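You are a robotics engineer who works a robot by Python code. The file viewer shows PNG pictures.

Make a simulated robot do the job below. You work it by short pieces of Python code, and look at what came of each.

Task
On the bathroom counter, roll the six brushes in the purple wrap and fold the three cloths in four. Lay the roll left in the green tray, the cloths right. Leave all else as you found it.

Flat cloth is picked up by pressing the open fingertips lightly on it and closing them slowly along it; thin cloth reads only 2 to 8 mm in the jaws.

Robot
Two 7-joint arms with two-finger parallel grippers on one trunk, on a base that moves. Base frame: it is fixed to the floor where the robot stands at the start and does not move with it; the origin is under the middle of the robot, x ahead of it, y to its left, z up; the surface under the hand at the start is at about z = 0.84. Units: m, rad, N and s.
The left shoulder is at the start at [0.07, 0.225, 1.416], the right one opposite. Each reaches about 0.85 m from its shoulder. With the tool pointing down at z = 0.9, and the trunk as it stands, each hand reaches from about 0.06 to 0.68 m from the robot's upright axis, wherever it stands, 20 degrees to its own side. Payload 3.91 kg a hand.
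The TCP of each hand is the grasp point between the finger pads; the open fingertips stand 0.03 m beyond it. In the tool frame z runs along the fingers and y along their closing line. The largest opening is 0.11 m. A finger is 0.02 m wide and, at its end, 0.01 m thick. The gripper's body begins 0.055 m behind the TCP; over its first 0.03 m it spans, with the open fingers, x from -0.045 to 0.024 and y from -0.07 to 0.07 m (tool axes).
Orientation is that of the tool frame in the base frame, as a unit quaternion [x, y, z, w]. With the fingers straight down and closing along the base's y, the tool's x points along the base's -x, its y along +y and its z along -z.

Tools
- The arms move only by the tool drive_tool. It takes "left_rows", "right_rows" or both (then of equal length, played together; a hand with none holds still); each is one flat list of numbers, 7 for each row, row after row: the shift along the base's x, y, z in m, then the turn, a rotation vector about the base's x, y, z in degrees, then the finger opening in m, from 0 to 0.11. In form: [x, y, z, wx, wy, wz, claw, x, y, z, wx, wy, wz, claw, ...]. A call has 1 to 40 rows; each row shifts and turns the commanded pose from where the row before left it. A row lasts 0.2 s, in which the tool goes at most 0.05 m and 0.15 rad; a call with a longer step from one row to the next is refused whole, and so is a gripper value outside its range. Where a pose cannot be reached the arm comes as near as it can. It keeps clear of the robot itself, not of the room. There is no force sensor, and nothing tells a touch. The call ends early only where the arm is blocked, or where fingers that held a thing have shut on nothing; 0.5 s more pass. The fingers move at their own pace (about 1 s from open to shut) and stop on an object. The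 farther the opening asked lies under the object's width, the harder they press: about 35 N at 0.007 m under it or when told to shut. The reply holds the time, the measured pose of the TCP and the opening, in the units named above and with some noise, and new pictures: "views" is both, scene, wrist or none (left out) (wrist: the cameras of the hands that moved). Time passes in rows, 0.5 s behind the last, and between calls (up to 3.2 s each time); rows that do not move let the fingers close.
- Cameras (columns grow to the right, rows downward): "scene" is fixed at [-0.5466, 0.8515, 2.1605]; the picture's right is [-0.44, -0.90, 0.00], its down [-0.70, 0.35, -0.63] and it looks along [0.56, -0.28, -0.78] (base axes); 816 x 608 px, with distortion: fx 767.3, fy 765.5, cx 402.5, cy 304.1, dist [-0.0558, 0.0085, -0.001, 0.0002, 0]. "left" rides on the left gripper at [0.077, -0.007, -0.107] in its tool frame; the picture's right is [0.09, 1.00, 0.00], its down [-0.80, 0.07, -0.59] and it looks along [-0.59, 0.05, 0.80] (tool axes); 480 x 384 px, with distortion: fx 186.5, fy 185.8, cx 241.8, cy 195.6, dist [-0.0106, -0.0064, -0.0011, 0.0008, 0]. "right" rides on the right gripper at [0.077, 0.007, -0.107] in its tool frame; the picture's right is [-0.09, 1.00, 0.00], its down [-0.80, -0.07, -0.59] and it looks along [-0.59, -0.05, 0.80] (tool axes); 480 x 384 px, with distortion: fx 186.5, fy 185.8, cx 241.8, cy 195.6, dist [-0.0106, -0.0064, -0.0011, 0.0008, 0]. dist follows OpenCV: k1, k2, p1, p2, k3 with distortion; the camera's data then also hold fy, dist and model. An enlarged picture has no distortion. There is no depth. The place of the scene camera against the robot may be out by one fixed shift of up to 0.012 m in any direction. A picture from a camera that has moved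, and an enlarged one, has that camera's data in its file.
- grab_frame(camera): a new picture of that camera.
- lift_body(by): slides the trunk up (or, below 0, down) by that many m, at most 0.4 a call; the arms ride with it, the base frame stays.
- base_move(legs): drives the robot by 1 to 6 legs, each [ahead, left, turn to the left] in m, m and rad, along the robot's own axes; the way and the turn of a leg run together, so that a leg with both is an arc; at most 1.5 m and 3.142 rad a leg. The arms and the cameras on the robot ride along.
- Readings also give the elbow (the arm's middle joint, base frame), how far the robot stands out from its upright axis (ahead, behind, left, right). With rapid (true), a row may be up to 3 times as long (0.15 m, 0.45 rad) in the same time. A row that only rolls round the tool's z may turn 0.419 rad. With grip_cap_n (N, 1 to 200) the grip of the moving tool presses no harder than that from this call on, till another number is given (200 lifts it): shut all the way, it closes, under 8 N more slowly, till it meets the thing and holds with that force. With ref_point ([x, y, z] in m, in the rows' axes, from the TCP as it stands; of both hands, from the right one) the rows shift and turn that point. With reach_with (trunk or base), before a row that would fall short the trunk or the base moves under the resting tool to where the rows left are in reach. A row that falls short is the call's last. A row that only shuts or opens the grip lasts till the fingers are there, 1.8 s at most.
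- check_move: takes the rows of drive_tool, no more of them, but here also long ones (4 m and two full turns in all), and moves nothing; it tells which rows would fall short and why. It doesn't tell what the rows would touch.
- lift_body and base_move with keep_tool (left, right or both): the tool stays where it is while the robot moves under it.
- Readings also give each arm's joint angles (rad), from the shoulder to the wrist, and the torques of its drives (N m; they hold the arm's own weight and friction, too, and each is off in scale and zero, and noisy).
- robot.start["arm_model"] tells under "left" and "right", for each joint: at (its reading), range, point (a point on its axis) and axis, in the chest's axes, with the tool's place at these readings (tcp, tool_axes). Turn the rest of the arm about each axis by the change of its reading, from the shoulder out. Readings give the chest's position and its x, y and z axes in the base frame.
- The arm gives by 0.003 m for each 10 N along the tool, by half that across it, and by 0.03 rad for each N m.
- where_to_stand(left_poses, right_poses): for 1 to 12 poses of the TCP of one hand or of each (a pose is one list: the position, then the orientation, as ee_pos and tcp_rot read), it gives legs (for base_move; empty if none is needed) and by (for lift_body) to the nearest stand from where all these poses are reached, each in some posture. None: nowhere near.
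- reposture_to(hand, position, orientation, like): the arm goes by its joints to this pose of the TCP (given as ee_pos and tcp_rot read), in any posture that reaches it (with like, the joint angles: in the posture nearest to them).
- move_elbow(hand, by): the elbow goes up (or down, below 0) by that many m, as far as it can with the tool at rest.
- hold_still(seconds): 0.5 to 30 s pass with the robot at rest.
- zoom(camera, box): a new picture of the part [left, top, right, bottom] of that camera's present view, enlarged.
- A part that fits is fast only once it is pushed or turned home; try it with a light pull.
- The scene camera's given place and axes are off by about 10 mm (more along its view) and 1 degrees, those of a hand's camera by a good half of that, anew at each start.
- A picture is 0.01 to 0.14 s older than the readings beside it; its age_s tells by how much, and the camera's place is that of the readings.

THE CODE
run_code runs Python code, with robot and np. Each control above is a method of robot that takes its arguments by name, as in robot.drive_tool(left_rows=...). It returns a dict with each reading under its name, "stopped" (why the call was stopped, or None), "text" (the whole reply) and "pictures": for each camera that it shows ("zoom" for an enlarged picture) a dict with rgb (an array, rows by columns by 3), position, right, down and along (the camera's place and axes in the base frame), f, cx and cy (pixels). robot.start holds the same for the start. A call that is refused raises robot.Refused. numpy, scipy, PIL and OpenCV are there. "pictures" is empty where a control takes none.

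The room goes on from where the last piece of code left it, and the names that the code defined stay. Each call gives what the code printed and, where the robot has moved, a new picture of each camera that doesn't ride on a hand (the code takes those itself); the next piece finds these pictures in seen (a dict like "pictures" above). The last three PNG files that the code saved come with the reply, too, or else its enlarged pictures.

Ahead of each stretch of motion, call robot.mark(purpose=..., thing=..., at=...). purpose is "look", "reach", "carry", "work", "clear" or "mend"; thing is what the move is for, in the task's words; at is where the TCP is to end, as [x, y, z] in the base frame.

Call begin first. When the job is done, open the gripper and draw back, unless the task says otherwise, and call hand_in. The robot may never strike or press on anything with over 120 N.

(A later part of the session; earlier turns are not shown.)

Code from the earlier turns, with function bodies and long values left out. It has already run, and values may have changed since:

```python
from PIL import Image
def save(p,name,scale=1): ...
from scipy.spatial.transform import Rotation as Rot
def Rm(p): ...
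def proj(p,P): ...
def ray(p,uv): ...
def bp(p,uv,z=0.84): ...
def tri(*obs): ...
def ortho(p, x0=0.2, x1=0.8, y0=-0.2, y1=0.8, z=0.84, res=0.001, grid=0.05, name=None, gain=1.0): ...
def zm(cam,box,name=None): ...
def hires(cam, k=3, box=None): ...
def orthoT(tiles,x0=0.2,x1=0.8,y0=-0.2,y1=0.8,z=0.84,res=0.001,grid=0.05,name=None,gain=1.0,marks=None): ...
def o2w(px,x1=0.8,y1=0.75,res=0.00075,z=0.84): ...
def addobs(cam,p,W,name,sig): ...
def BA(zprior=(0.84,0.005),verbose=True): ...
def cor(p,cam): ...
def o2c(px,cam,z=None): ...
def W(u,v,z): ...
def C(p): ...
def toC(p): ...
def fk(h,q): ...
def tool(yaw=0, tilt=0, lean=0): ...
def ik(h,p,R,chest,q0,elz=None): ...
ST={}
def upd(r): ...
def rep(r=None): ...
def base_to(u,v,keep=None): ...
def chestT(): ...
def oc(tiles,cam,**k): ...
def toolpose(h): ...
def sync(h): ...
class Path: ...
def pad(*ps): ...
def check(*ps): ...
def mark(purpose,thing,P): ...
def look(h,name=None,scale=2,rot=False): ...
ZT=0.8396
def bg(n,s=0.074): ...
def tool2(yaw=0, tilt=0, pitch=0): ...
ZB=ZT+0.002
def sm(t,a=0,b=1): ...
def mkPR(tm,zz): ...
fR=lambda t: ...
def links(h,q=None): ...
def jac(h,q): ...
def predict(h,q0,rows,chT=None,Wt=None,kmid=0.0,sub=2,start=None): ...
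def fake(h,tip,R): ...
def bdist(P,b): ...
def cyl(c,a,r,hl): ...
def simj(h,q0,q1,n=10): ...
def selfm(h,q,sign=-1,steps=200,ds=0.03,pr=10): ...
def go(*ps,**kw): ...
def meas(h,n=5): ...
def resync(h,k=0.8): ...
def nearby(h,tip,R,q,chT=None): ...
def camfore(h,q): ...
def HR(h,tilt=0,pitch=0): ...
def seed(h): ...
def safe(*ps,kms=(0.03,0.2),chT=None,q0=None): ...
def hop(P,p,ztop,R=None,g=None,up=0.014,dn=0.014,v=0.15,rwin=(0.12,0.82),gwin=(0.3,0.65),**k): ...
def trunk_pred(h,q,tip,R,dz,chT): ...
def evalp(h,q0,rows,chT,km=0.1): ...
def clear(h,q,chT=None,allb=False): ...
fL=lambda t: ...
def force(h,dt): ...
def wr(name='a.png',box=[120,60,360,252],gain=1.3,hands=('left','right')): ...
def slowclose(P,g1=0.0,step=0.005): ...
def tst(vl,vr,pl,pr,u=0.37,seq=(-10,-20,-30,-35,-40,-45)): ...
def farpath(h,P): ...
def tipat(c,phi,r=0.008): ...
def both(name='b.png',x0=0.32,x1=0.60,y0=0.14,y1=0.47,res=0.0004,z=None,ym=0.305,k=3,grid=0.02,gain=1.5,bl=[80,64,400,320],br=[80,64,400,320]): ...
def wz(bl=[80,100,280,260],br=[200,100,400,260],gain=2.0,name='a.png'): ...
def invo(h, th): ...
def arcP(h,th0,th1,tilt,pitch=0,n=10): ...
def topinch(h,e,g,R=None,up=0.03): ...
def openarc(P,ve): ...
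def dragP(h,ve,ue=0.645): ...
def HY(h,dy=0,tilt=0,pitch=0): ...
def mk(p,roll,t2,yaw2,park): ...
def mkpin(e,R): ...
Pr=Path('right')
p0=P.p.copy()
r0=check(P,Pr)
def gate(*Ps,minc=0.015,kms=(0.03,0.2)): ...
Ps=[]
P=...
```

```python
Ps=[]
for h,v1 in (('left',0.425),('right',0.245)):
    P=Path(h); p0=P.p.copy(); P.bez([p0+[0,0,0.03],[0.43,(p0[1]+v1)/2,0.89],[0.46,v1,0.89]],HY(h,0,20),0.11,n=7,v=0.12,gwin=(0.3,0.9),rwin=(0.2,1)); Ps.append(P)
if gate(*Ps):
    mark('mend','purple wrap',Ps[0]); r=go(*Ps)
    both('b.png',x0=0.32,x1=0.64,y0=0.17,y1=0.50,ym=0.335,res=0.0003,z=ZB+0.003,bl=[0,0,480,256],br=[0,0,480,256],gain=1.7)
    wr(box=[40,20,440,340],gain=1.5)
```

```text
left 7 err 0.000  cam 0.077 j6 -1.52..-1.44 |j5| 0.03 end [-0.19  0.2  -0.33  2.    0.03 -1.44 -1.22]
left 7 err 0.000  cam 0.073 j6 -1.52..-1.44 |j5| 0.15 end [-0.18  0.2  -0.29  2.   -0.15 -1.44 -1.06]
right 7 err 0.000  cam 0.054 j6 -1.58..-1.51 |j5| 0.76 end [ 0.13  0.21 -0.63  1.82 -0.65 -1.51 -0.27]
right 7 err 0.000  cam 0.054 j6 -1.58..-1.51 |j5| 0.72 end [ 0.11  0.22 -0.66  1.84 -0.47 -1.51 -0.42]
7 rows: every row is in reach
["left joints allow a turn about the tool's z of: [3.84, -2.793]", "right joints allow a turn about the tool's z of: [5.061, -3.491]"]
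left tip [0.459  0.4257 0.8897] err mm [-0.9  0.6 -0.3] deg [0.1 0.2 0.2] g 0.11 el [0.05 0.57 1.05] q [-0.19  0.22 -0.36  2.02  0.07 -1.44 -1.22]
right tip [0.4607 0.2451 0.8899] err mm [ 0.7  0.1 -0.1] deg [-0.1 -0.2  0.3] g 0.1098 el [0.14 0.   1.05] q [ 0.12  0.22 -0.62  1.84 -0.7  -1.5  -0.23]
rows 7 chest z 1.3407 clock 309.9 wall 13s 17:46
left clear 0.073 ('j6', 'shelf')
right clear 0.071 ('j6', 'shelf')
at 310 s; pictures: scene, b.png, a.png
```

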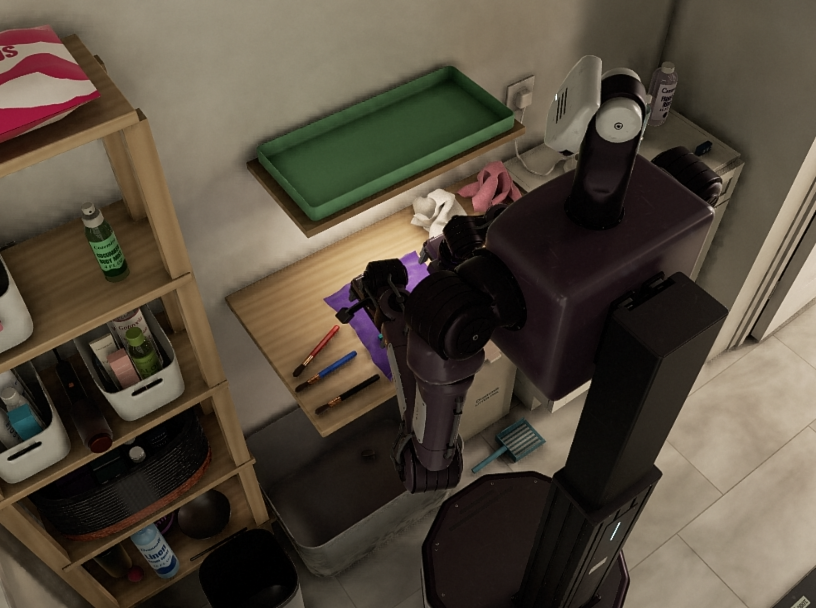

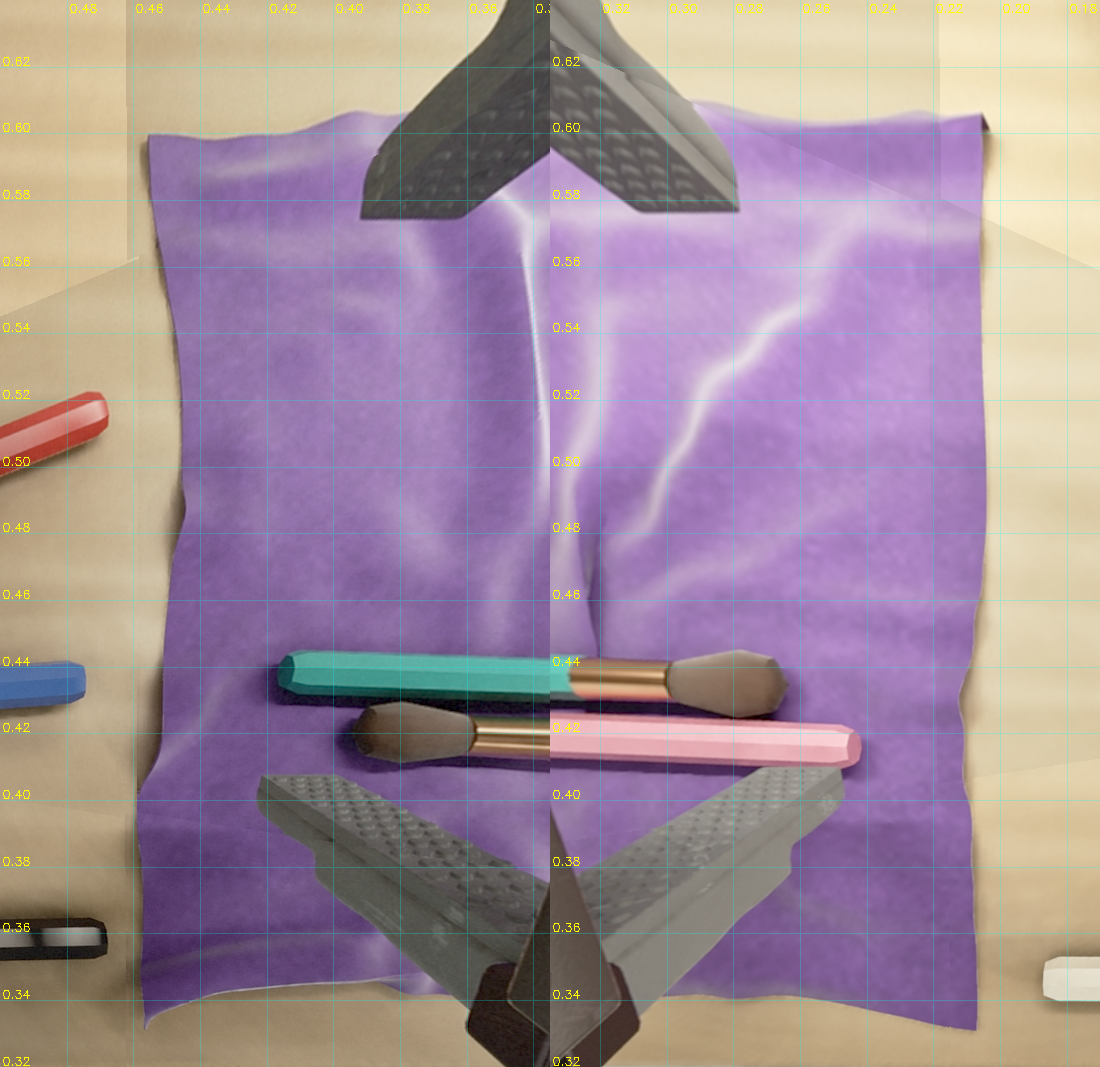

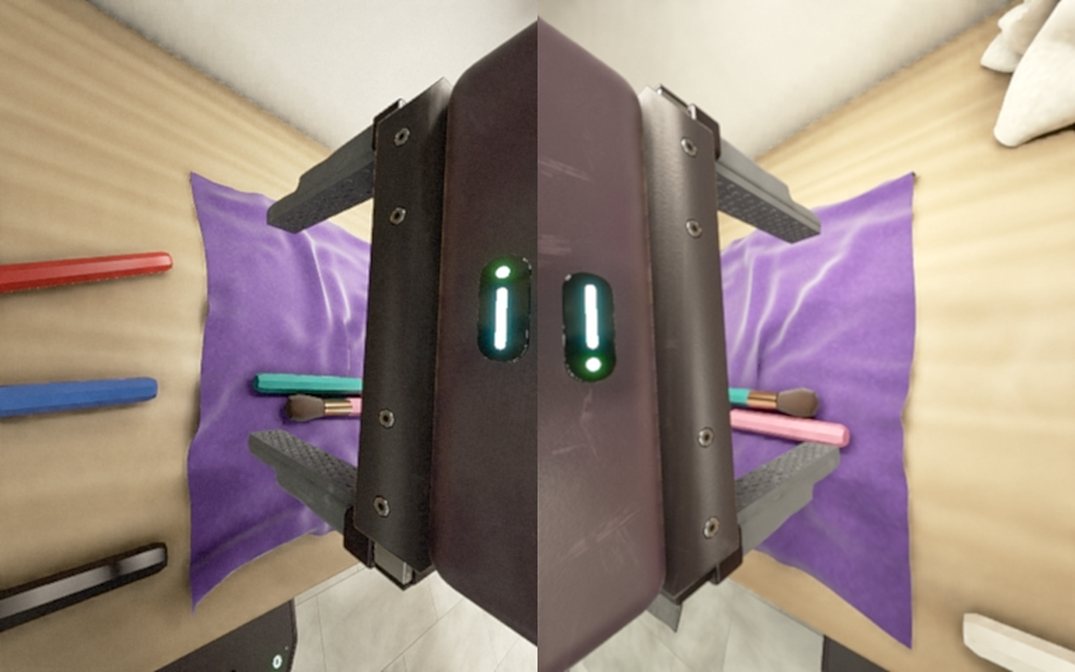

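```python
a=zm('scene',[312,268,372,316])['rgb']; b=zm('scene',[385,238,445,286])['rgb']
Image.fromarray(np.hstack([a,b])).save('c.png')
a=np.rot90(zm('left',[300,95,380,159])['rgb'],1); b=np.rot90(zm('right',[100,95,180,159])['rgb'],-1)
im=np.hstack([a,b]); Image.fromarray(im).resize((1152,720),Image.LANCZOS).save('a.png')
```

```text
at 310 s; pictures: c.png, a.png
```

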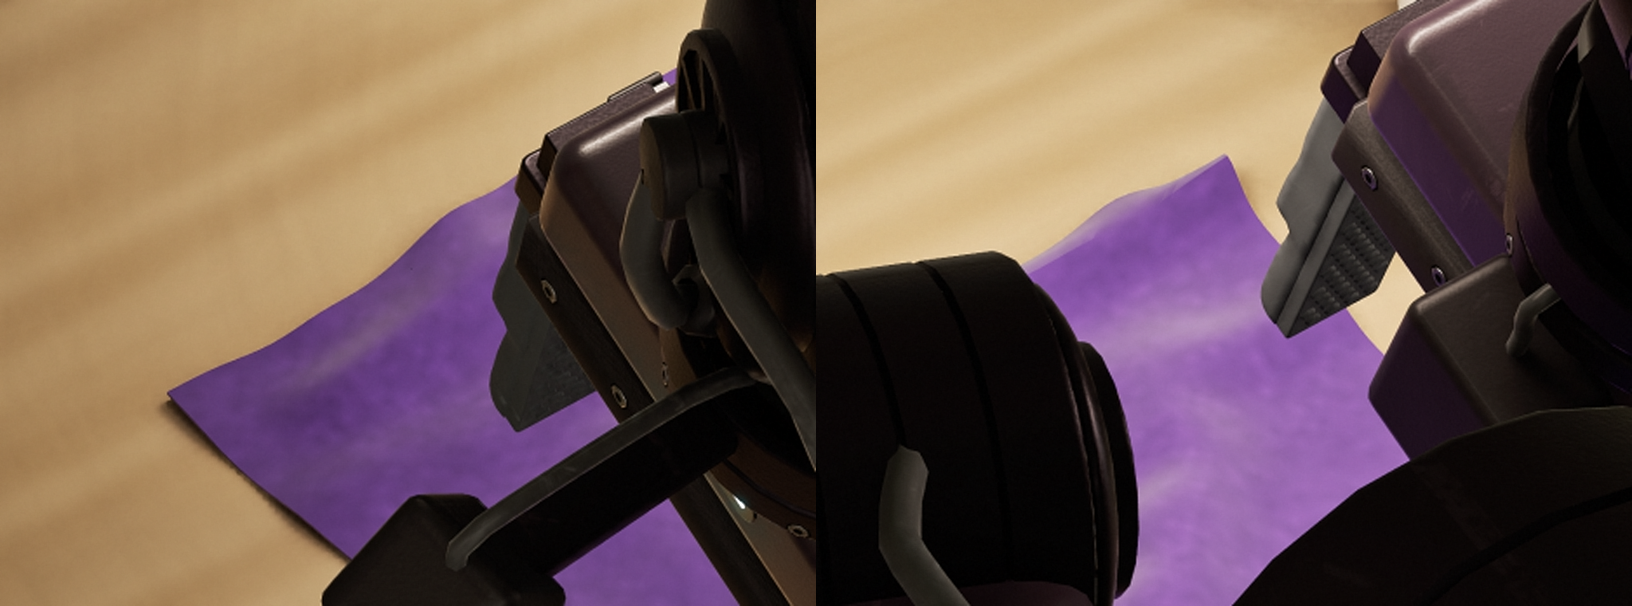

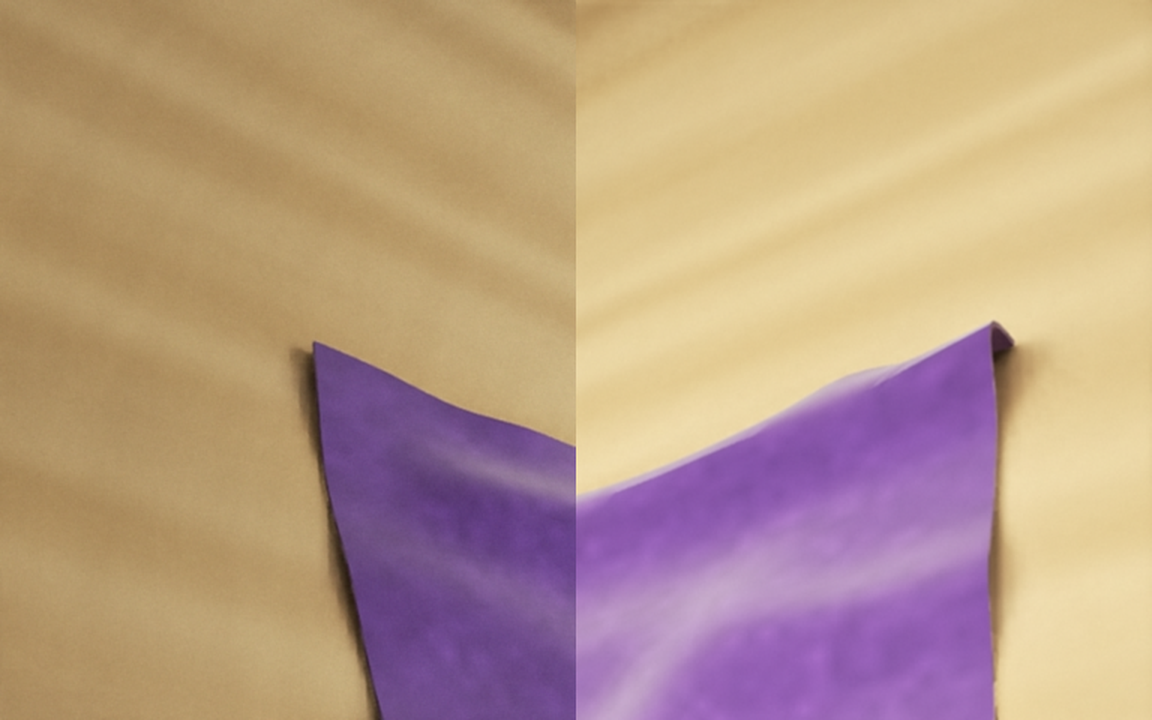

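```python
Ps=[]
for h,v0,v1 in (('left',0.432,0.444),('right',0.221,0.210)):
    P=Path(h); e=np.array([0.497,v0,0.8418]); R=HY(h,0,17)
    P.bez([[0.485,(P.p[1]+v0)/2,0.888],e+[-0.004,0,0.03],e+[0,0,0.006]],R,0.0,n=8,v=0.1,gwin=(0,0.55)); P.line(e,n=2); P.line([0.507,v1,0.8418],n=5,v=0.04); P.hold(1); p0=P.p.copy()
    if h=='left': P.bez([p0+[-0.003,0,0.025],[0.47,0.425,0.882],[0.445,0.41,0.878]],HY(h,0,12),0.024,n=6,v=0.12,gwin=(0.3,0.8))
    else: P.bez([p0+[-0.003,0,0.025],[0.47,0.22,0.885],[0.44,0.235,0.89]],HY(h,0,20),0.024,n=6,v=0.12,gwin=(0.3,0.8))
    Ps.append(P)
if gate(*Ps):
    mark('mend','purple wrap',Ps[0]); r=go(*Ps,grip_cap_n=200)
    both('b.png',x0=0.32,x1=0.64,y0=0.17,y1=0.50,ym=0.335,res=0.0003,z=ZB+0.006,bl=[0,0,480,256],br=[0,0,480,256],gain=1.7)
    wr(box=[100,60,380,284],gain=1.5)
```

```text
left 22 err 0.000 shel 0.042(j6,r19) cam 0.069 j6 -1.57..-1.37 |j5| 0.15 end [-0.15  0.11 -0.29  1.95 -0.14 -1.57 -1.11]
left 22 err 0.000 shel 0.034(j6,r19) cam 0.060 j6 -1.58..-1.35 |j5| 0.62 end [-0.13  0.06 -0.19  1.92 -0.56 -1.58 -0.8 ]
right 22 err 0.000 shel 0.041(j6,r5) cam 0.060 j6 -1.51..-1.35 |j5| 0.70 end [ 0.07  0.26 -0.63  1.9  -0.65 -1.51 -0.26]
right 22 err 0.000 shel 0.040(j6,r5) cam 0.059 j6 -1.51..-1.37 |j5| 0.66 end [ 0.06  0.27 -0.65  1.91 -0.49 -1.51 -0.39]
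22 rows: every row is in reach
["left joints allow a turn about the tool's z of: [2.793, -5.236]", "right joints allow a turn about the tool's z of: [5.061, -3.491]"]
left tip [0.4442 0.4103 0.8775] err mm [-0.9  0.2 -0.5] deg [ 0.1 -0.2 -0. ] g 0.024 el [0.06 0.55 1.04] q [-0.15  0.15 -0.37  1.96  0.1  -1.57 -1.26]
right tip [0.4405 0.2357 0.8892] err mm [ 0.4  0.5 -0.8] deg [ 0.3 -0.2  0.1] g 0.0242 el [ 0.12 -0.01  1.05] q [ 0.06  0.26 -0.62  1.91 -0.7  -1.5  -0.21]
rows 22 chest z 1.3405 clock 314.9 wall 16s 17:48
left clear 0.065 ('j6', 'shelf')
right clear 0.091 ('j6', 'shelf')
at 315 s; pictures: scene, b.png, a.png
```

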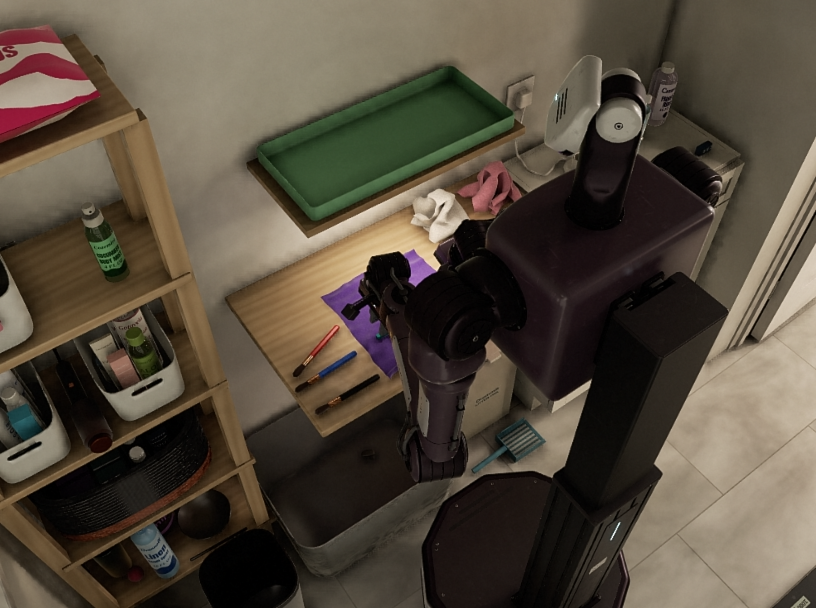

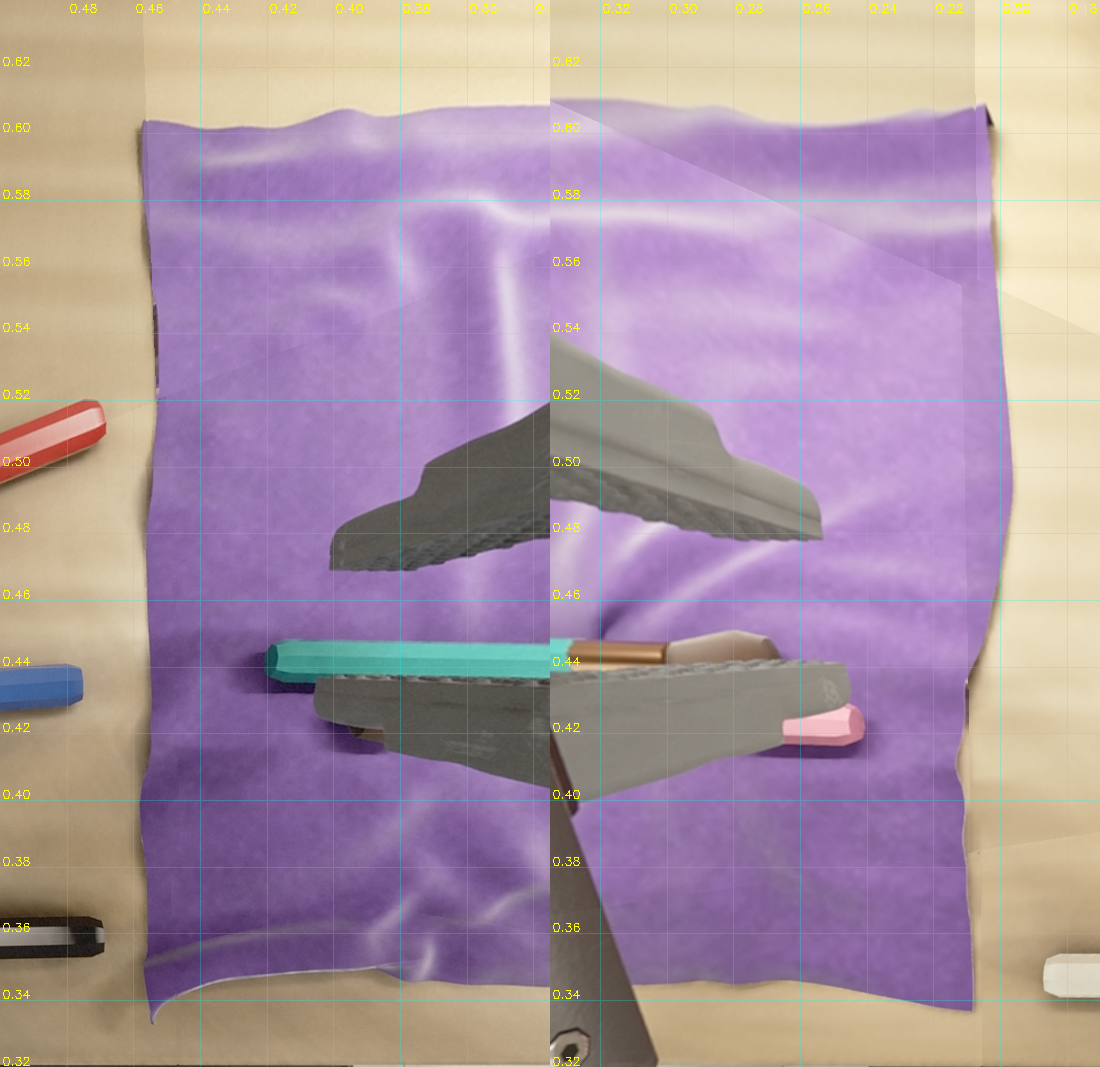

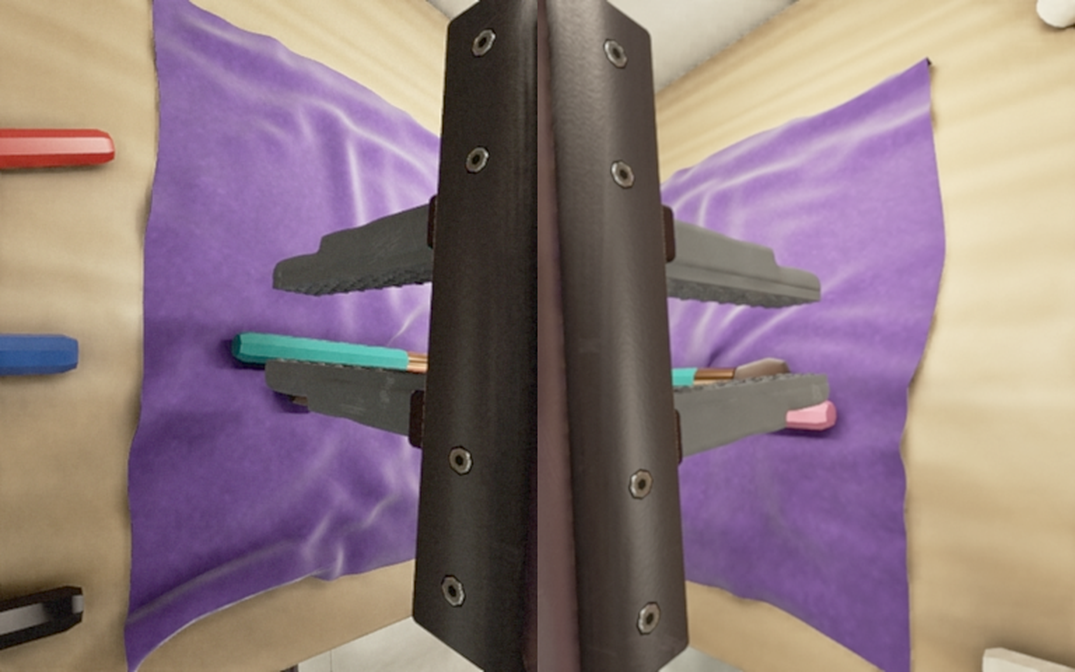

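```python
P=Path('left'); e=np.array([0.4415,0.407,0.8447]); P.line(e,HY('left',0,6),0.024,n=3,v=0.1); P.grip(0.007)
P.hop([0.4725,0.395,0.8452],0.862,HY('left',0,8),up=0.01,dn=0.008,v=0.12); P.grip(0.021); p0=P.p.copy()
P.bez([p0+[-0.004,0,0.03],[0.47,0.48,0.885],[0.488,0.532,0.868]],Rot.from_euler('z',22,degrees=True)*HY('left',0,10,3),0.026,v=0.16,rwin=(0.2,1))
if gate(P):
    mark('mend','teal brush',P); r=go(P,grip_cap_n=20)
    Pr=Path('right'); e=np.array([0.4232,0.296,0.8447]); Pr.bez([[0.43,0.28,0.885],e+[-0.002,0,0.02]],HY('right',0,10),0.024,n=4,v=0.12)
    if gate(Pr):
        mark('mend','pink brush',Pr); r=go(Pr)
        both('b.png',x0=0.38,x1=0.55,y0=0.20,y1=0.63,ym=0.42,res=0.0003,z=ZB+0.005,bl=[80,0,400,256],br=[80,0,400,256],gain=1.7)
```

```text
left 16 err 0.000 shel 0.036(j6,r12) cam 0.072 j6 -1.62..-1.56 |j5| 0.08 end [-0.06  0.    0.06  1.81  0.05 -1.57 -1.29]
left 16 err 0.000 shel 0.032(j6,r12) cam 0.066 j6 -1.62..-1.56 |j5| 0.21 end [-0.06 -0.01  0.12  1.81 -0.21 -1.57 -1.1 ]
16 rows: every row is in reach
["left joints allow a turn about the tool's z of: [2.967, -5.411]"]
left tip [0.4866 0.5319 0.8675] err mm [-1.5 -0.  -0.5] deg [-0.2 -0.1 -0.2] g 0.0244 el [0.09 0.51 1.04] q [-0.08  0.    0.04  1.83  0.1  -1.56 -1.33]
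rows 16 chest z 1.3405 clock 320.0 wall 21s 17:49
left clear 0.040 ('j6', 'shelf')
right 5 err 0.000  cam 0.052 j6 -1.62..-1.53 |j5| 0.70 end [ 0.09  0.02 -0.63  1.69 -0.66 -1.62 -0.29]
right 5 err 0.000  cam 0.052 j6 -1.61..-1.53 |j5| 0.67 end [ 0.09  0.04 -0.66  1.7  -0.51 -1.61 -0.41]
5 rows: every row is in reach
["right joints allow a turn about the tool's z of: [4.887, -3.316]"]
right tip [0.4225 0.2954 0.8639] err mm [ 1.3 -0.5 -0.8] deg [-0.1 -0.1  0.2] g 0.0242 el [0.13 0.06 1.04] q [ 0.09  0.03 -0.62  1.7  -0.69 -1.62 -0.27]
rows 5 chest z 1.3405 clock 322.2 wall 3s 17:49
right clear 0.075 ('j6', 'shelf')
at 322 s; pictures: scene, b.png
```

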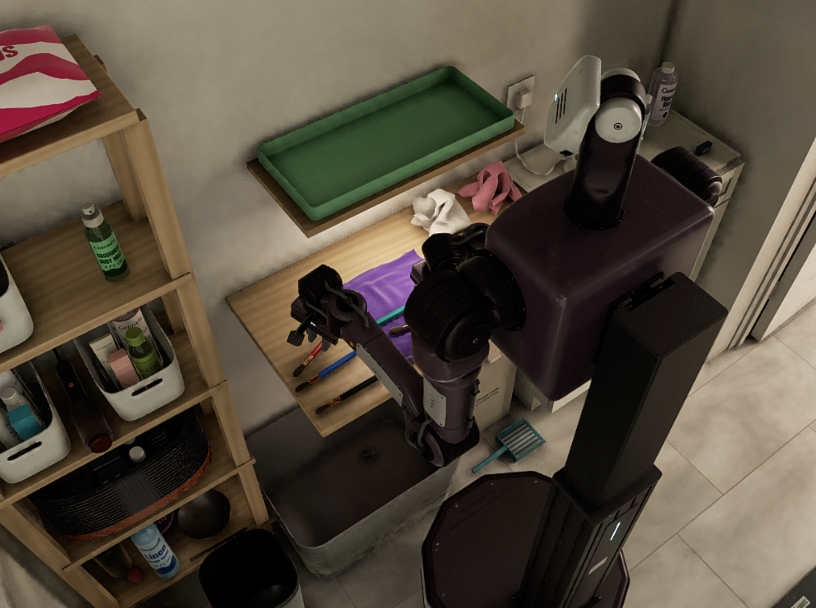

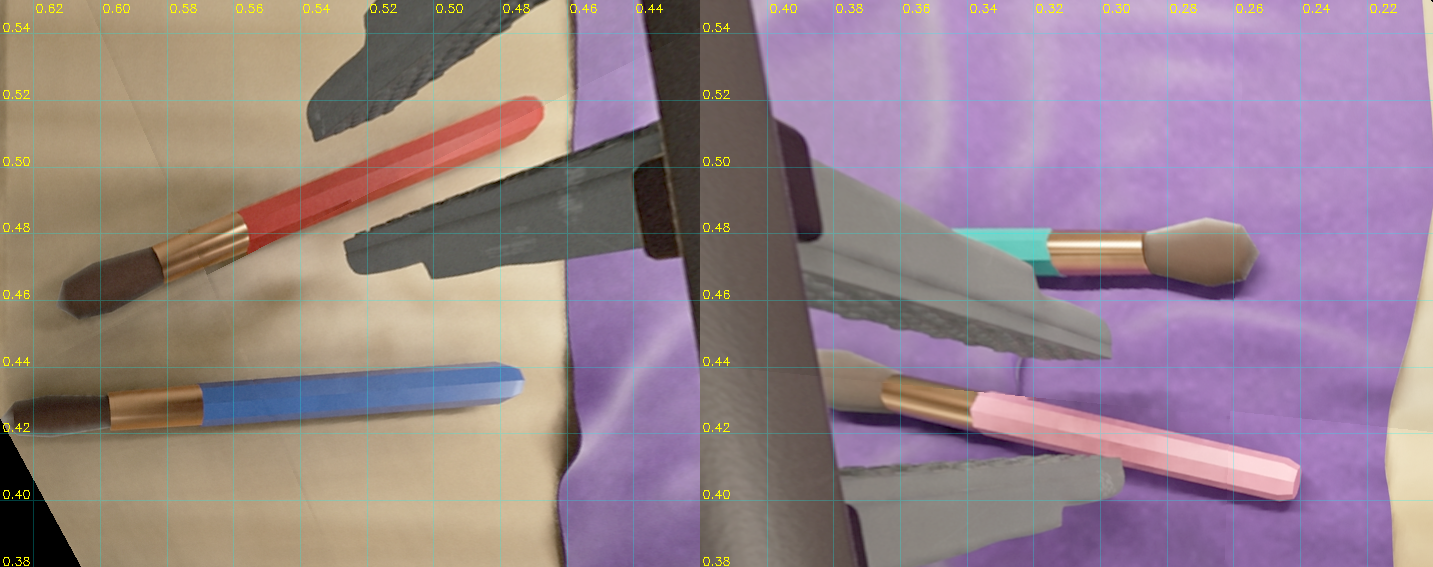

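```python
Pr=Path('right'); Pr.line([0.4178,0.297,0.8447],HY('right',-12.4,6),0.024,n=3,v=0.1); Pr.grip(0.007)
P=Path('left'); P.line([0.483,0.550,0.8432],Rot.from_euler('z',22,degrees=True)*HY('left',0,7,0),0.024,n=len(Pr.rows)-1,v=0.12); P.grip(0.007)
if gate(P,Pr):
    mark('mend','pink brush',Pr); r=go(P,Pr,grip_cap_n=20)
    Pr=Path('right'); Pr.hop([0.459,0.3105,0.8505],0.866,HY('right',0,25),up=0.012,dn=0.008,v=0.12); Pr.grip(0.019); p0=Pr.p.copy()
    Pr.bez([p0+[-0.01,0,0.03],[0.40,0.22,0.895],[0.35,0.13,0.885],[0.346,0.115,0.868]],HY('right',0,9),0.026,v=0.18,rwin=(0.3,1))
    P=Path('left'); P.hold(len(Pr.rows)-9); p0=P.p.copy()
    P.bez([p0+[-0.004,0,0.025],[0.46,0.48,0.885],[0.435,0.37,0.885],[0.4385,0.3435,0.866]],HY('left',0,25),v=0.16,rwin=(0.15,0.85))
    if gate(P,Pr):
        print([ (round(float(a[0][1]),2),round(float(b[0][1]),2)) for a,b in zip(P.rows,Pr.rows)])
```

```text
left 4 err 0.000 shel 0.041(j6,r1) cam 0.075 j6 -1.57..-1.57 |j5| 0.09 end [-0.04  0.04  0.06  1.72  0.07 -1.57 -1.31]
left 4 err 0.000 shel 0.042(j6,r1) cam 0.072 j6 -1.57..-1.57 |j5| 0.05 end [-0.04  0.03  0.09  1.72 -0.05 -1.57 -1.21]
right 4 err 0.000  cam 0.052 j6 -1.62..-1.61 |j5| 0.65 end [ 0.08 -0.01 -0.6   1.62 -0.57 -1.61 -0.19]
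right 4 err 0.000  cam 0.052 j6 -1.62..-1.61 |j5| 0.62 end [ 0.08  0.   -0.62  1.63 -0.45 -1.61 -0.29]
4 rows: every row is in reach
["left joints allow a turn about the tool's z of: [2.967, -5.411]", "right joints allow a turn about the tool's z of: [4.712, -3.491]"]
left tip [0.4819 0.5506 0.8427] err mm [-1.2  0.6 -0.5] deg [ 0.1 -0.3 -0.1] g 0.0123 el [0.09 0.52 1.04] q [-0.05  0.04  0.05  1.74  0.09 -1.56 -1.32]
right tip [0.4195 0.2974 0.845 ] err mm [1.7 0.3 0.3] deg [0.1 0.1 0.1] g 0.0123 el [0.13 0.07 1.04] q [ 0.08 -0.01 -0.58  1.63 -0.6  -1.61 -0.18]
rows 4 chest z 1.3406 clock 324.7 wall 18s 17:50
left clear 0.054 ('j6', 'shelf')
right clear 0.071 ('j6', 'shelf')
left 15 err 0.000 shel 0.046(j6,r7) cam 0.072 j6 -1.60..-1.35 |j5| 0.21 end [ 0.03  0.44 -0.86  1.94  0.21 -1.35 -0.83]
left 15 err 0.000 shel 0.050(j6,r8) cam 0.068 j6 -1.60..-1.35 |j5| 0.19 end [ 0.08  0.48 -0.85  1.94 -0.08 -1.35 -0.54]
right 15 err 0.000 coun 0.058(body,r7) cam 0.051 j6 -1.64..-1.37 |j5| 0.82 end [-0.43  0.05 -0.04  2.14 -0.82 -1.55 -0.69]
right 15 err 0.000 coun 0.058(body,r7) cam 0.050 j6 -1.64..-1.37 |j5| 0.56 end [-0.46  0.11 -0.11  2.16 -0.56 -1.53 -0.87]
15 rows: every row is in reach
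[(0.55, 0.3), (0.55, 0.3), (0.55, 0.3), (0.55, 0.31), (0.55, 0.31), (0.55, 0.31), (0.54, 0.31), (0.52, 0.3), (0.5, 0.28), (0.47, 0.25), (0.44, 0.22), (0.41, 0.19), (0.38, 0.16), (0.36, 0.13), (0.34, 0.12)]
at 325 s; pictures: scene
```

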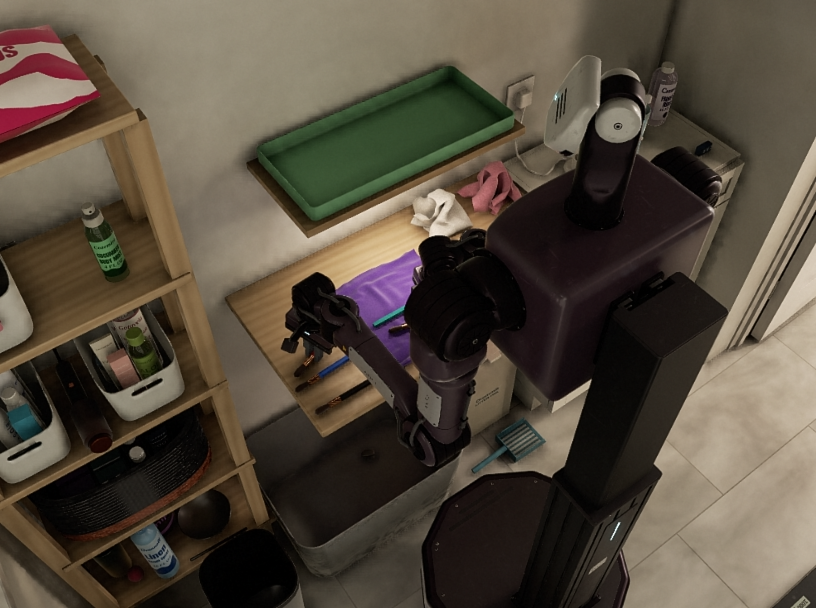

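```python
mark('carry','pink brush',Pr); r=go(P,Pr)
a=oc(hires('left',3,[80,0,400,256]),'left',x0=0.38,x1=0.51,y0=0.28,y1=0.48,res=0.0003,z=ZB+0.006,grid=0.01,gain=1.7)
b=oc(hires('right',3,[80,0,400,256]),'right',x0=0.30,x1=0.43,y0=0.0,y1=0.2,res=0.0003,z=ZT+0.006,grid=0.01,gain=1.7)
Image.fromarray(np.hstack([a,b])).save('b.png')
oc(hires('right',4,[60,96,300,288]),'right',name='a.png',x0=0.38,x1=0.51,y0=0.2,y1=0.40,res=0.0003,z=ZB+0.006,grid=0.01,gain=1.7)
```

```text
["left joints allow a turn about the tool's z of: [4.712, -2.269]", "right joints allow a turn about the tool's z of: [5.236, -2.618]"]
left tip [0.4379 0.3432 0.8652] err mm [-0.7 -0.3 -0.8] deg [-0.1 -0.1  0.1] g 0.0123 el [0.11 0.62 1.06] q [ 0.03  0.42 -0.9   1.94  0.36 -1.35 -0.96]
right tip [0.3474 0.1157 0.8674] err mm [ 1.3  0.7 -0.6] deg [ 0.1 -0.2  0.2] g 0.0253 el [-0.02  0.05  1.06] q [-0.43  0.04 -0.02  2.14 -0.91 -1.54 -0.63]
rows 15 chest z 1.3404 clock 329.2 wall 17s 17:50
left clear 0.073 ('body', 'counter')
right clear 0.112 ('body', 'counter')
at 329 s; pictures: scene, b.png, a.png
```

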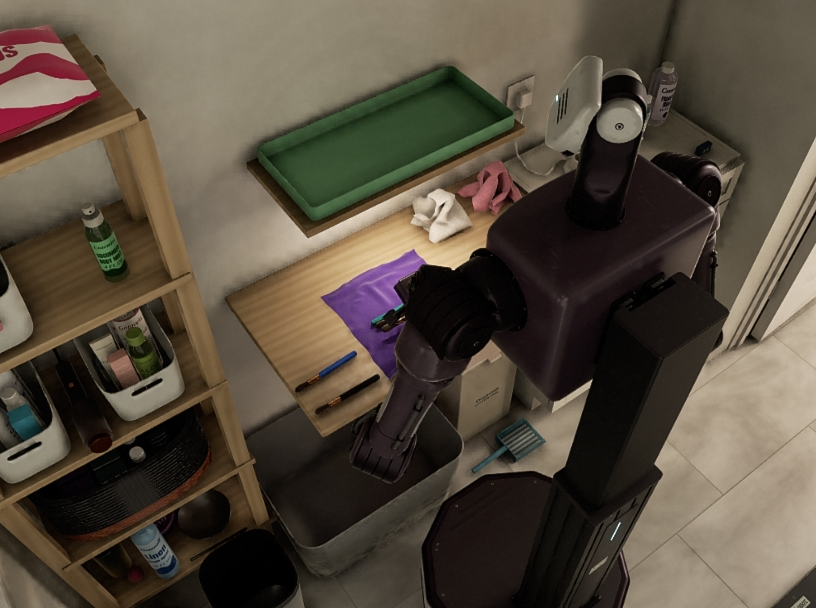

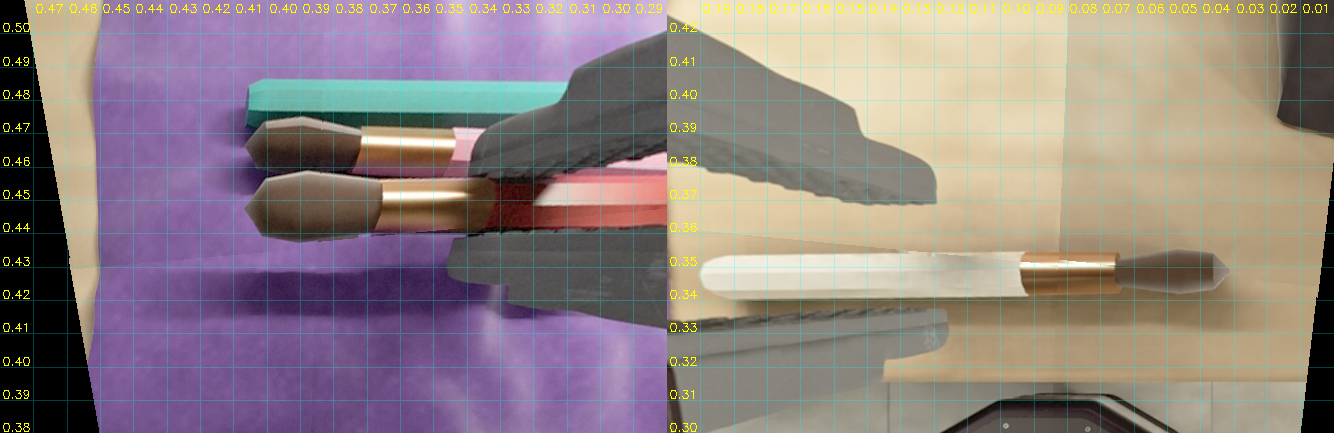

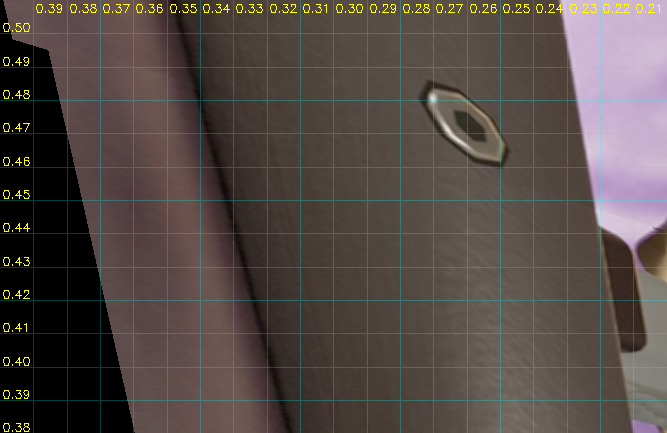

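```python
P=Path('left'); P.line([0.4475,0.3425,0.8505],n=3,v=0.08); P.grip(0.019)
Pr=Path('right'); Pr.line([0.3472,0.104,0.8432],HY('right',0,7),0.025,n=3,v=0.12); Pr.grip(0.007)
if gate(P,Pr):
    mark('carry','red brush',P); r=go(P,Pr,grip_cap_n=20,quiet=True); print(ST['right_grip_width'])
    P=Path('left'); p0=P.p.copy(); P.bez([p0+[-0.01,0,0.03],[0.425,0.43,0.89],[0.43,0.55,0.89],[0.429,0.558,0.868]],HY('left',3.9,9),0.026,v=0.18,rwin=(0.3,1))
    Pr=Path('right'); Pr.hold(1); p0=Pr.p.copy(); Pr.bez([p0+[0,0,0.035],[0.37,0.17,0.89],[0.41,0.30,0.89],[0.4225,0.322,0.866]],HY('right',0,25),v=0.16,rwin=(0.15,0.85))
    if gate(P,Pr):
        print([ (round(float(a[0][1]),2),round(float(b[0][1]),2)) for a,b in zip(P.rows,Pr.rows)])
        mark('carry','white brush',Pr); r=go(P,Pr)
        a=oc(hires('left',3,[80,0,400,256]),'left',x0=0.33,x1=0.47,y0=0.44,y1=0.64,res=0.0003,z=ZT+0.006,grid=0.01,gain=1.7)
        b=oc(hires('right',3,[80,0,400,256]),'right',x0=0.37,x1=0.51,y0=0.19,y1=0.39,res=0.0003,z=ZB+0.006,grid=0.01,gain=1.7)
        Image.fromarray(np.hstack([a,b])).save('b.png')
```

```text
left 4 err 0.000 coun 0.058(body,r3) cam 0.075 j6 -1.33..-1.30 |j5| 0.33 end [ 0.02  0.38 -0.84  1.87  0.29 -1.3  -0.94]
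left 4 err 0.000 coun 0.058(body,r4) cam 0.072 j6 -1.34..-1.31 |j5| 0.28 end [ 0.05  0.42 -0.85  1.87  0.11 -1.31 -0.75]
right 4 err 0.000  cam 0.059 j6 -1.54..-1.51 |j5| 0.89 end [-0.4   0.06 -0.01  2.06 -0.87 -1.51 -0.67]
right 4 err 0.000  cam 0.059 j6 -1.54..-1.51 |j5| 0.84 end [-0.42  0.08 -0.04  2.07 -0.72 -1.51 -0.78]
4 rows: every row is in reach
["left joints allow a turn about the tool's z of: [4.712, -2.094]", "right joints allow a turn about the tool's z of: [5.411, -2.793]"]
0.0123
left 8 err 0.000  cam 0.075 j6 -1.59..-1.33 |j5| 0.31 end [-0.21 -0.1   0.25  1.96 -0.19 -1.59 -1.58]
left 8 err 0.000  cam 0.074 j6 -1.59..-1.33 |j5| 0.43 end [-0.19 -0.13  0.32  1.95 -0.43 -1.59 -1.41]
right 11 err 0.000  cam 0.057 j6 -1.57..-1.46 |j5| 0.90 end [ 0.37  0.26 -1.14  1.74 -0.47 -1.46  0.05]
right 11 err 0.000  cam 0.058 j6 -1.56..-1.46 |j5| 0.86 end [ 0.35  0.27 -1.16  1.75 -0.27 -1.46 -0.14]
11 rows: every row is in reach
[(0.35, 0.1), (0.38, 0.11), (0.41, 0.13), (0.45, 0.15), (0.48, 0.18), (0.52, 0.21), (0.55, 0.24), (0.56, 0.26), (0.56, 0.29), (0.56, 0.31), (0.56, 0.32)]
["left joints allow a turn about the tool's z of: [1.92, -5.585]", "right joints allow a turn about the tool's z of: [4.363, -4.887]"]
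left tip [0.4277 0.5577 0.8673] err mm [-1.4 -0.2 -0.7] deg [-0.2 -0.1 -0.1] g 0.0255 el [0.04 0.48 1.04] q [-0.23 -0.1   0.23  1.99 -0.15 -1.58 -1.6 ]
right tip [0.4235 0.3227 0.866 ] err mm [1.  0.6 0. ] deg [0.1 0.1 0.3] g 0.0123 el [ 0.2  -0.01  1.07] q [ 0.37  0.27 -1.13  1.75 -0.52 -1.45  0.09]
rows 11 chest z 1.3404 clock 335.8 wall 8s 17:51
left clear 0.081 ('j6', 'shelf')
right clear 0.076 ('body', 'counter')
at 336 s; pictures: scene, b.png
```

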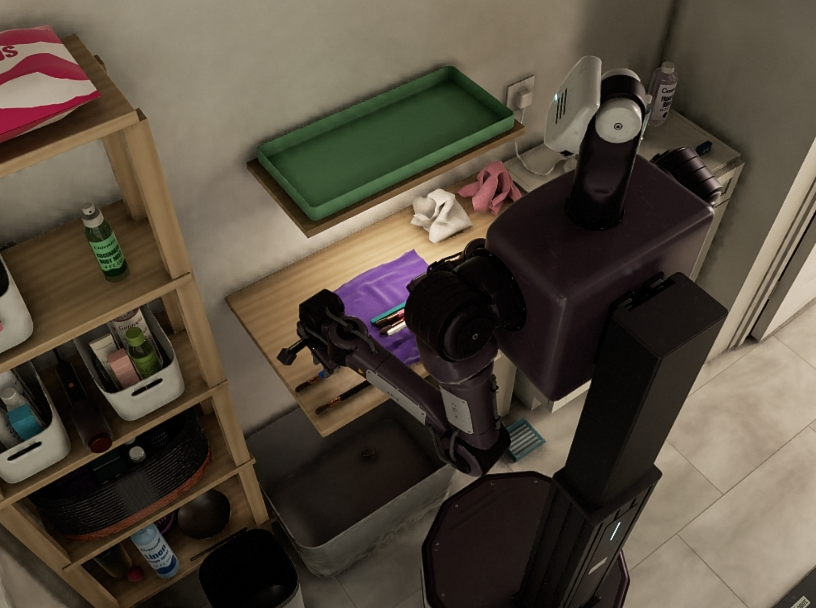

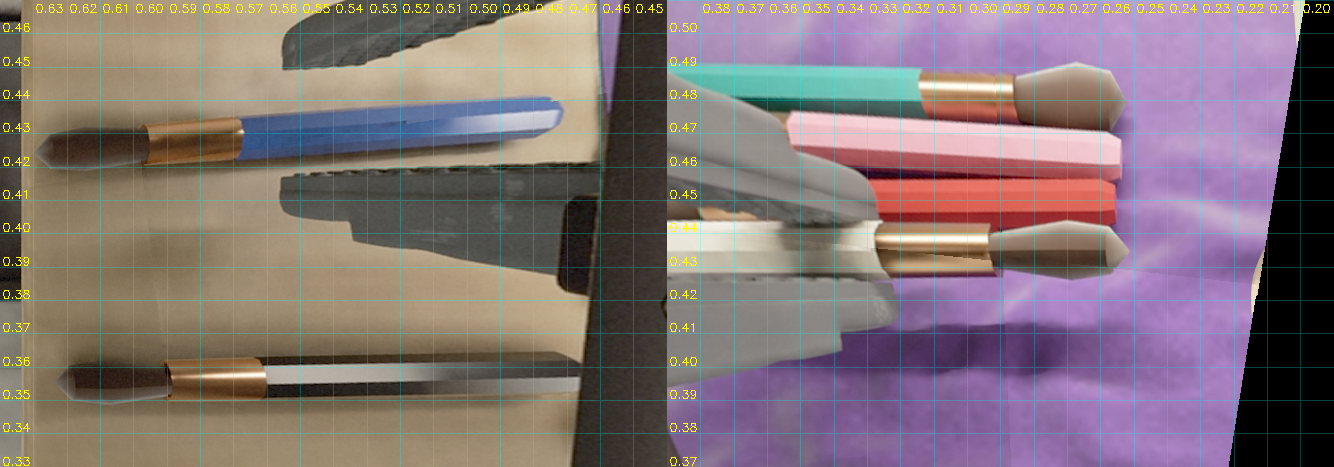

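```python
Pr=Path('right'); Pr.line([0.4315,0.324,0.8505],n=3,v=0.08); Pr.grip(0.019)
P=Path('left'); P.line([0.4300,0.558,0.8432],HY('left',3.9,7),0.025,n=3,v=0.12); P.grip(0.007)
if gate(P,Pr):
    mark('carry','white brush',Pr); r=go(P,Pr,grip_cap_n=20,quiet=True); print(ST['left_grip_width'])
    Pr=Path('right'); p0=Pr.p.copy(); Pr.bez([p0+[-0.012,0,0.03],[0.40,0.26,0.895],[0.385,0.20,0.895]],HY('right',0,20),0.028,v=0.16,rwin=(0.3,1))
    P=Path('left'); p0=P.p.copy(); P.bez([p0+[0,0,0.035],[0.42,0.49,0.89],[0.405,0.35,0.885],[0.408,0.3385,0.866]],HY('left',0,25),v=0.16,rwin=(0.15,0.85)); P.line([0.4145,0.3385,0.8505],n=3,v=0.08); P.grip(0.019)
    p0=P.p.copy(); P.bez([p0+[-0.01,0,0.03],[0.38,0.43,0.89],[0.358,0.54,0.89],[0.356,0.550,0.868]],HY('left',0,11),0.026,v=0.18,rwin=(0.3,1))
    if gate(P,Pr):
        print([ (round(float(a[0][1]),2),round(float(b[0][1]),2)) for a,b in zip(P.rows,Pr.rows)])
        mark('carry','blue brush',P); r=go(P,Pr)
        zm('scene',[360,290,430,350],'c.png')
        oc(hires('right',3,[80,64,400,320]),'right',name='b.png',x0=0.32,x1=0.51,y0=0.19,y1=0.42,res=0.0003,z=ZB+0.006,grid=0.01,gain=1.7)
```

```text
left 4 err 0.000  cam 0.081 j6 -1.58..-1.56 |j5| 0.16 end [-0.2  -0.08  0.23  1.88 -0.16 -1.56 -1.57]
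left 4 err 0.000  cam 0.080 j6 -1.58..-1.56 |j5| 0.24 end [-0.19 -0.08  0.25  1.88 -0.24 -1.56 -1.51]
right 4 err 0.000 coun 0.058(body,r3) cam 0.063 j6 -1.44..-1.40 |j5| 0.51 end [ 0.41  0.26 -1.17  1.67 -0.48 -1.4   0.08]
right 4 err 0.000 coun 0.058(body,r3) cam 0.062 j6 -1.44..-1.41 |j5| 0.49 end [ 0.4   0.26 -1.17  1.68 -0.4  -1.41  0.01]
4 rows: every row is in reach
["left joints allow a turn about the tool's z of: [2.443, -5.76]", "right joints allow a turn about the tool's z of: [4.014, -4.887]"]
0.0123
left 21 err 0.000 coun 0.058(body,r13) cam 0.069 j6 -1.59..-1.33 |j5| 0.50 end [-0.46 -0.22  0.34  2.17 -0.5  -1.48 -1.47]
left 21 err 0.000 coun 0.058(body,r13) cam 0.067 j6 -1.59..-1.33 |j5| 0.93 end [-0.38 -0.24  0.46  2.14 -0.93 -1.49 -1.15]
right 6 err 0.000  cam 0.058 j6 -1.52..-1.44 |j5| 0.69 end [-0.11  0.39 -0.57  2.11 -0.69 -1.5  -0.21]
right 6 err 0.000  cam 0.059 j6 -1.52..-1.44 |j5| 0.53 end [-0.12  0.41 -0.61  2.12 -0.52 -1.5  -0.34]
21 rows: every row is in reach
[(0.55, 0.32), (0.53, 0.3), (0.5, 0.27), (0.47, 0.24), (0.44, 0.21), (0.41, 0.2), (0.38, 0.2), (0.35, 0.2), (0.34, 0.2), (0.34, 0.2), (0.34, 0.2), (0.34, 0.2), (0.34, 0.2), (0.35, 0.2), (0.37, 0.2), (0.41, 0.2), (0.44, 0.2), (0.47, 0.2), (0.51, 0.2), (0.54, 0.2), (0.55, 0.2)]
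["left joints allow a turn about the tool's z of: [0.0, -5.934]", "right joints allow a turn about the tool's z of: [4.712, -3.316]"]
left tip [0.3545 0.5495 0.8679] err mm [-1.7 -0.4 -0.1] deg [-0.2 -0.4 -0.1] g 0.0264 el [-0.04  0.46  1.07] q [-0.52 -0.17  0.18  2.2   0.09 -1.46 -1.9 ]
right tip [0.3856 0.2001 0.8946] err mm [ 0.6  0.1 -0.4] deg [-0.1 -0.2  0.2] g 0.0284 el [ 0.07 -0.05  1.06] q [-0.11  0.4  -0.57  2.11 -0.72 -1.49 -0.18]
rows 21 chest z 1.3405 clock 343.8 wall 16s 17:52
left clear 0.110 ('body', 'counter')
right clear 0.115 ('body', 'counter')
at 344 s; pictures: scene, c.png, b.png
```

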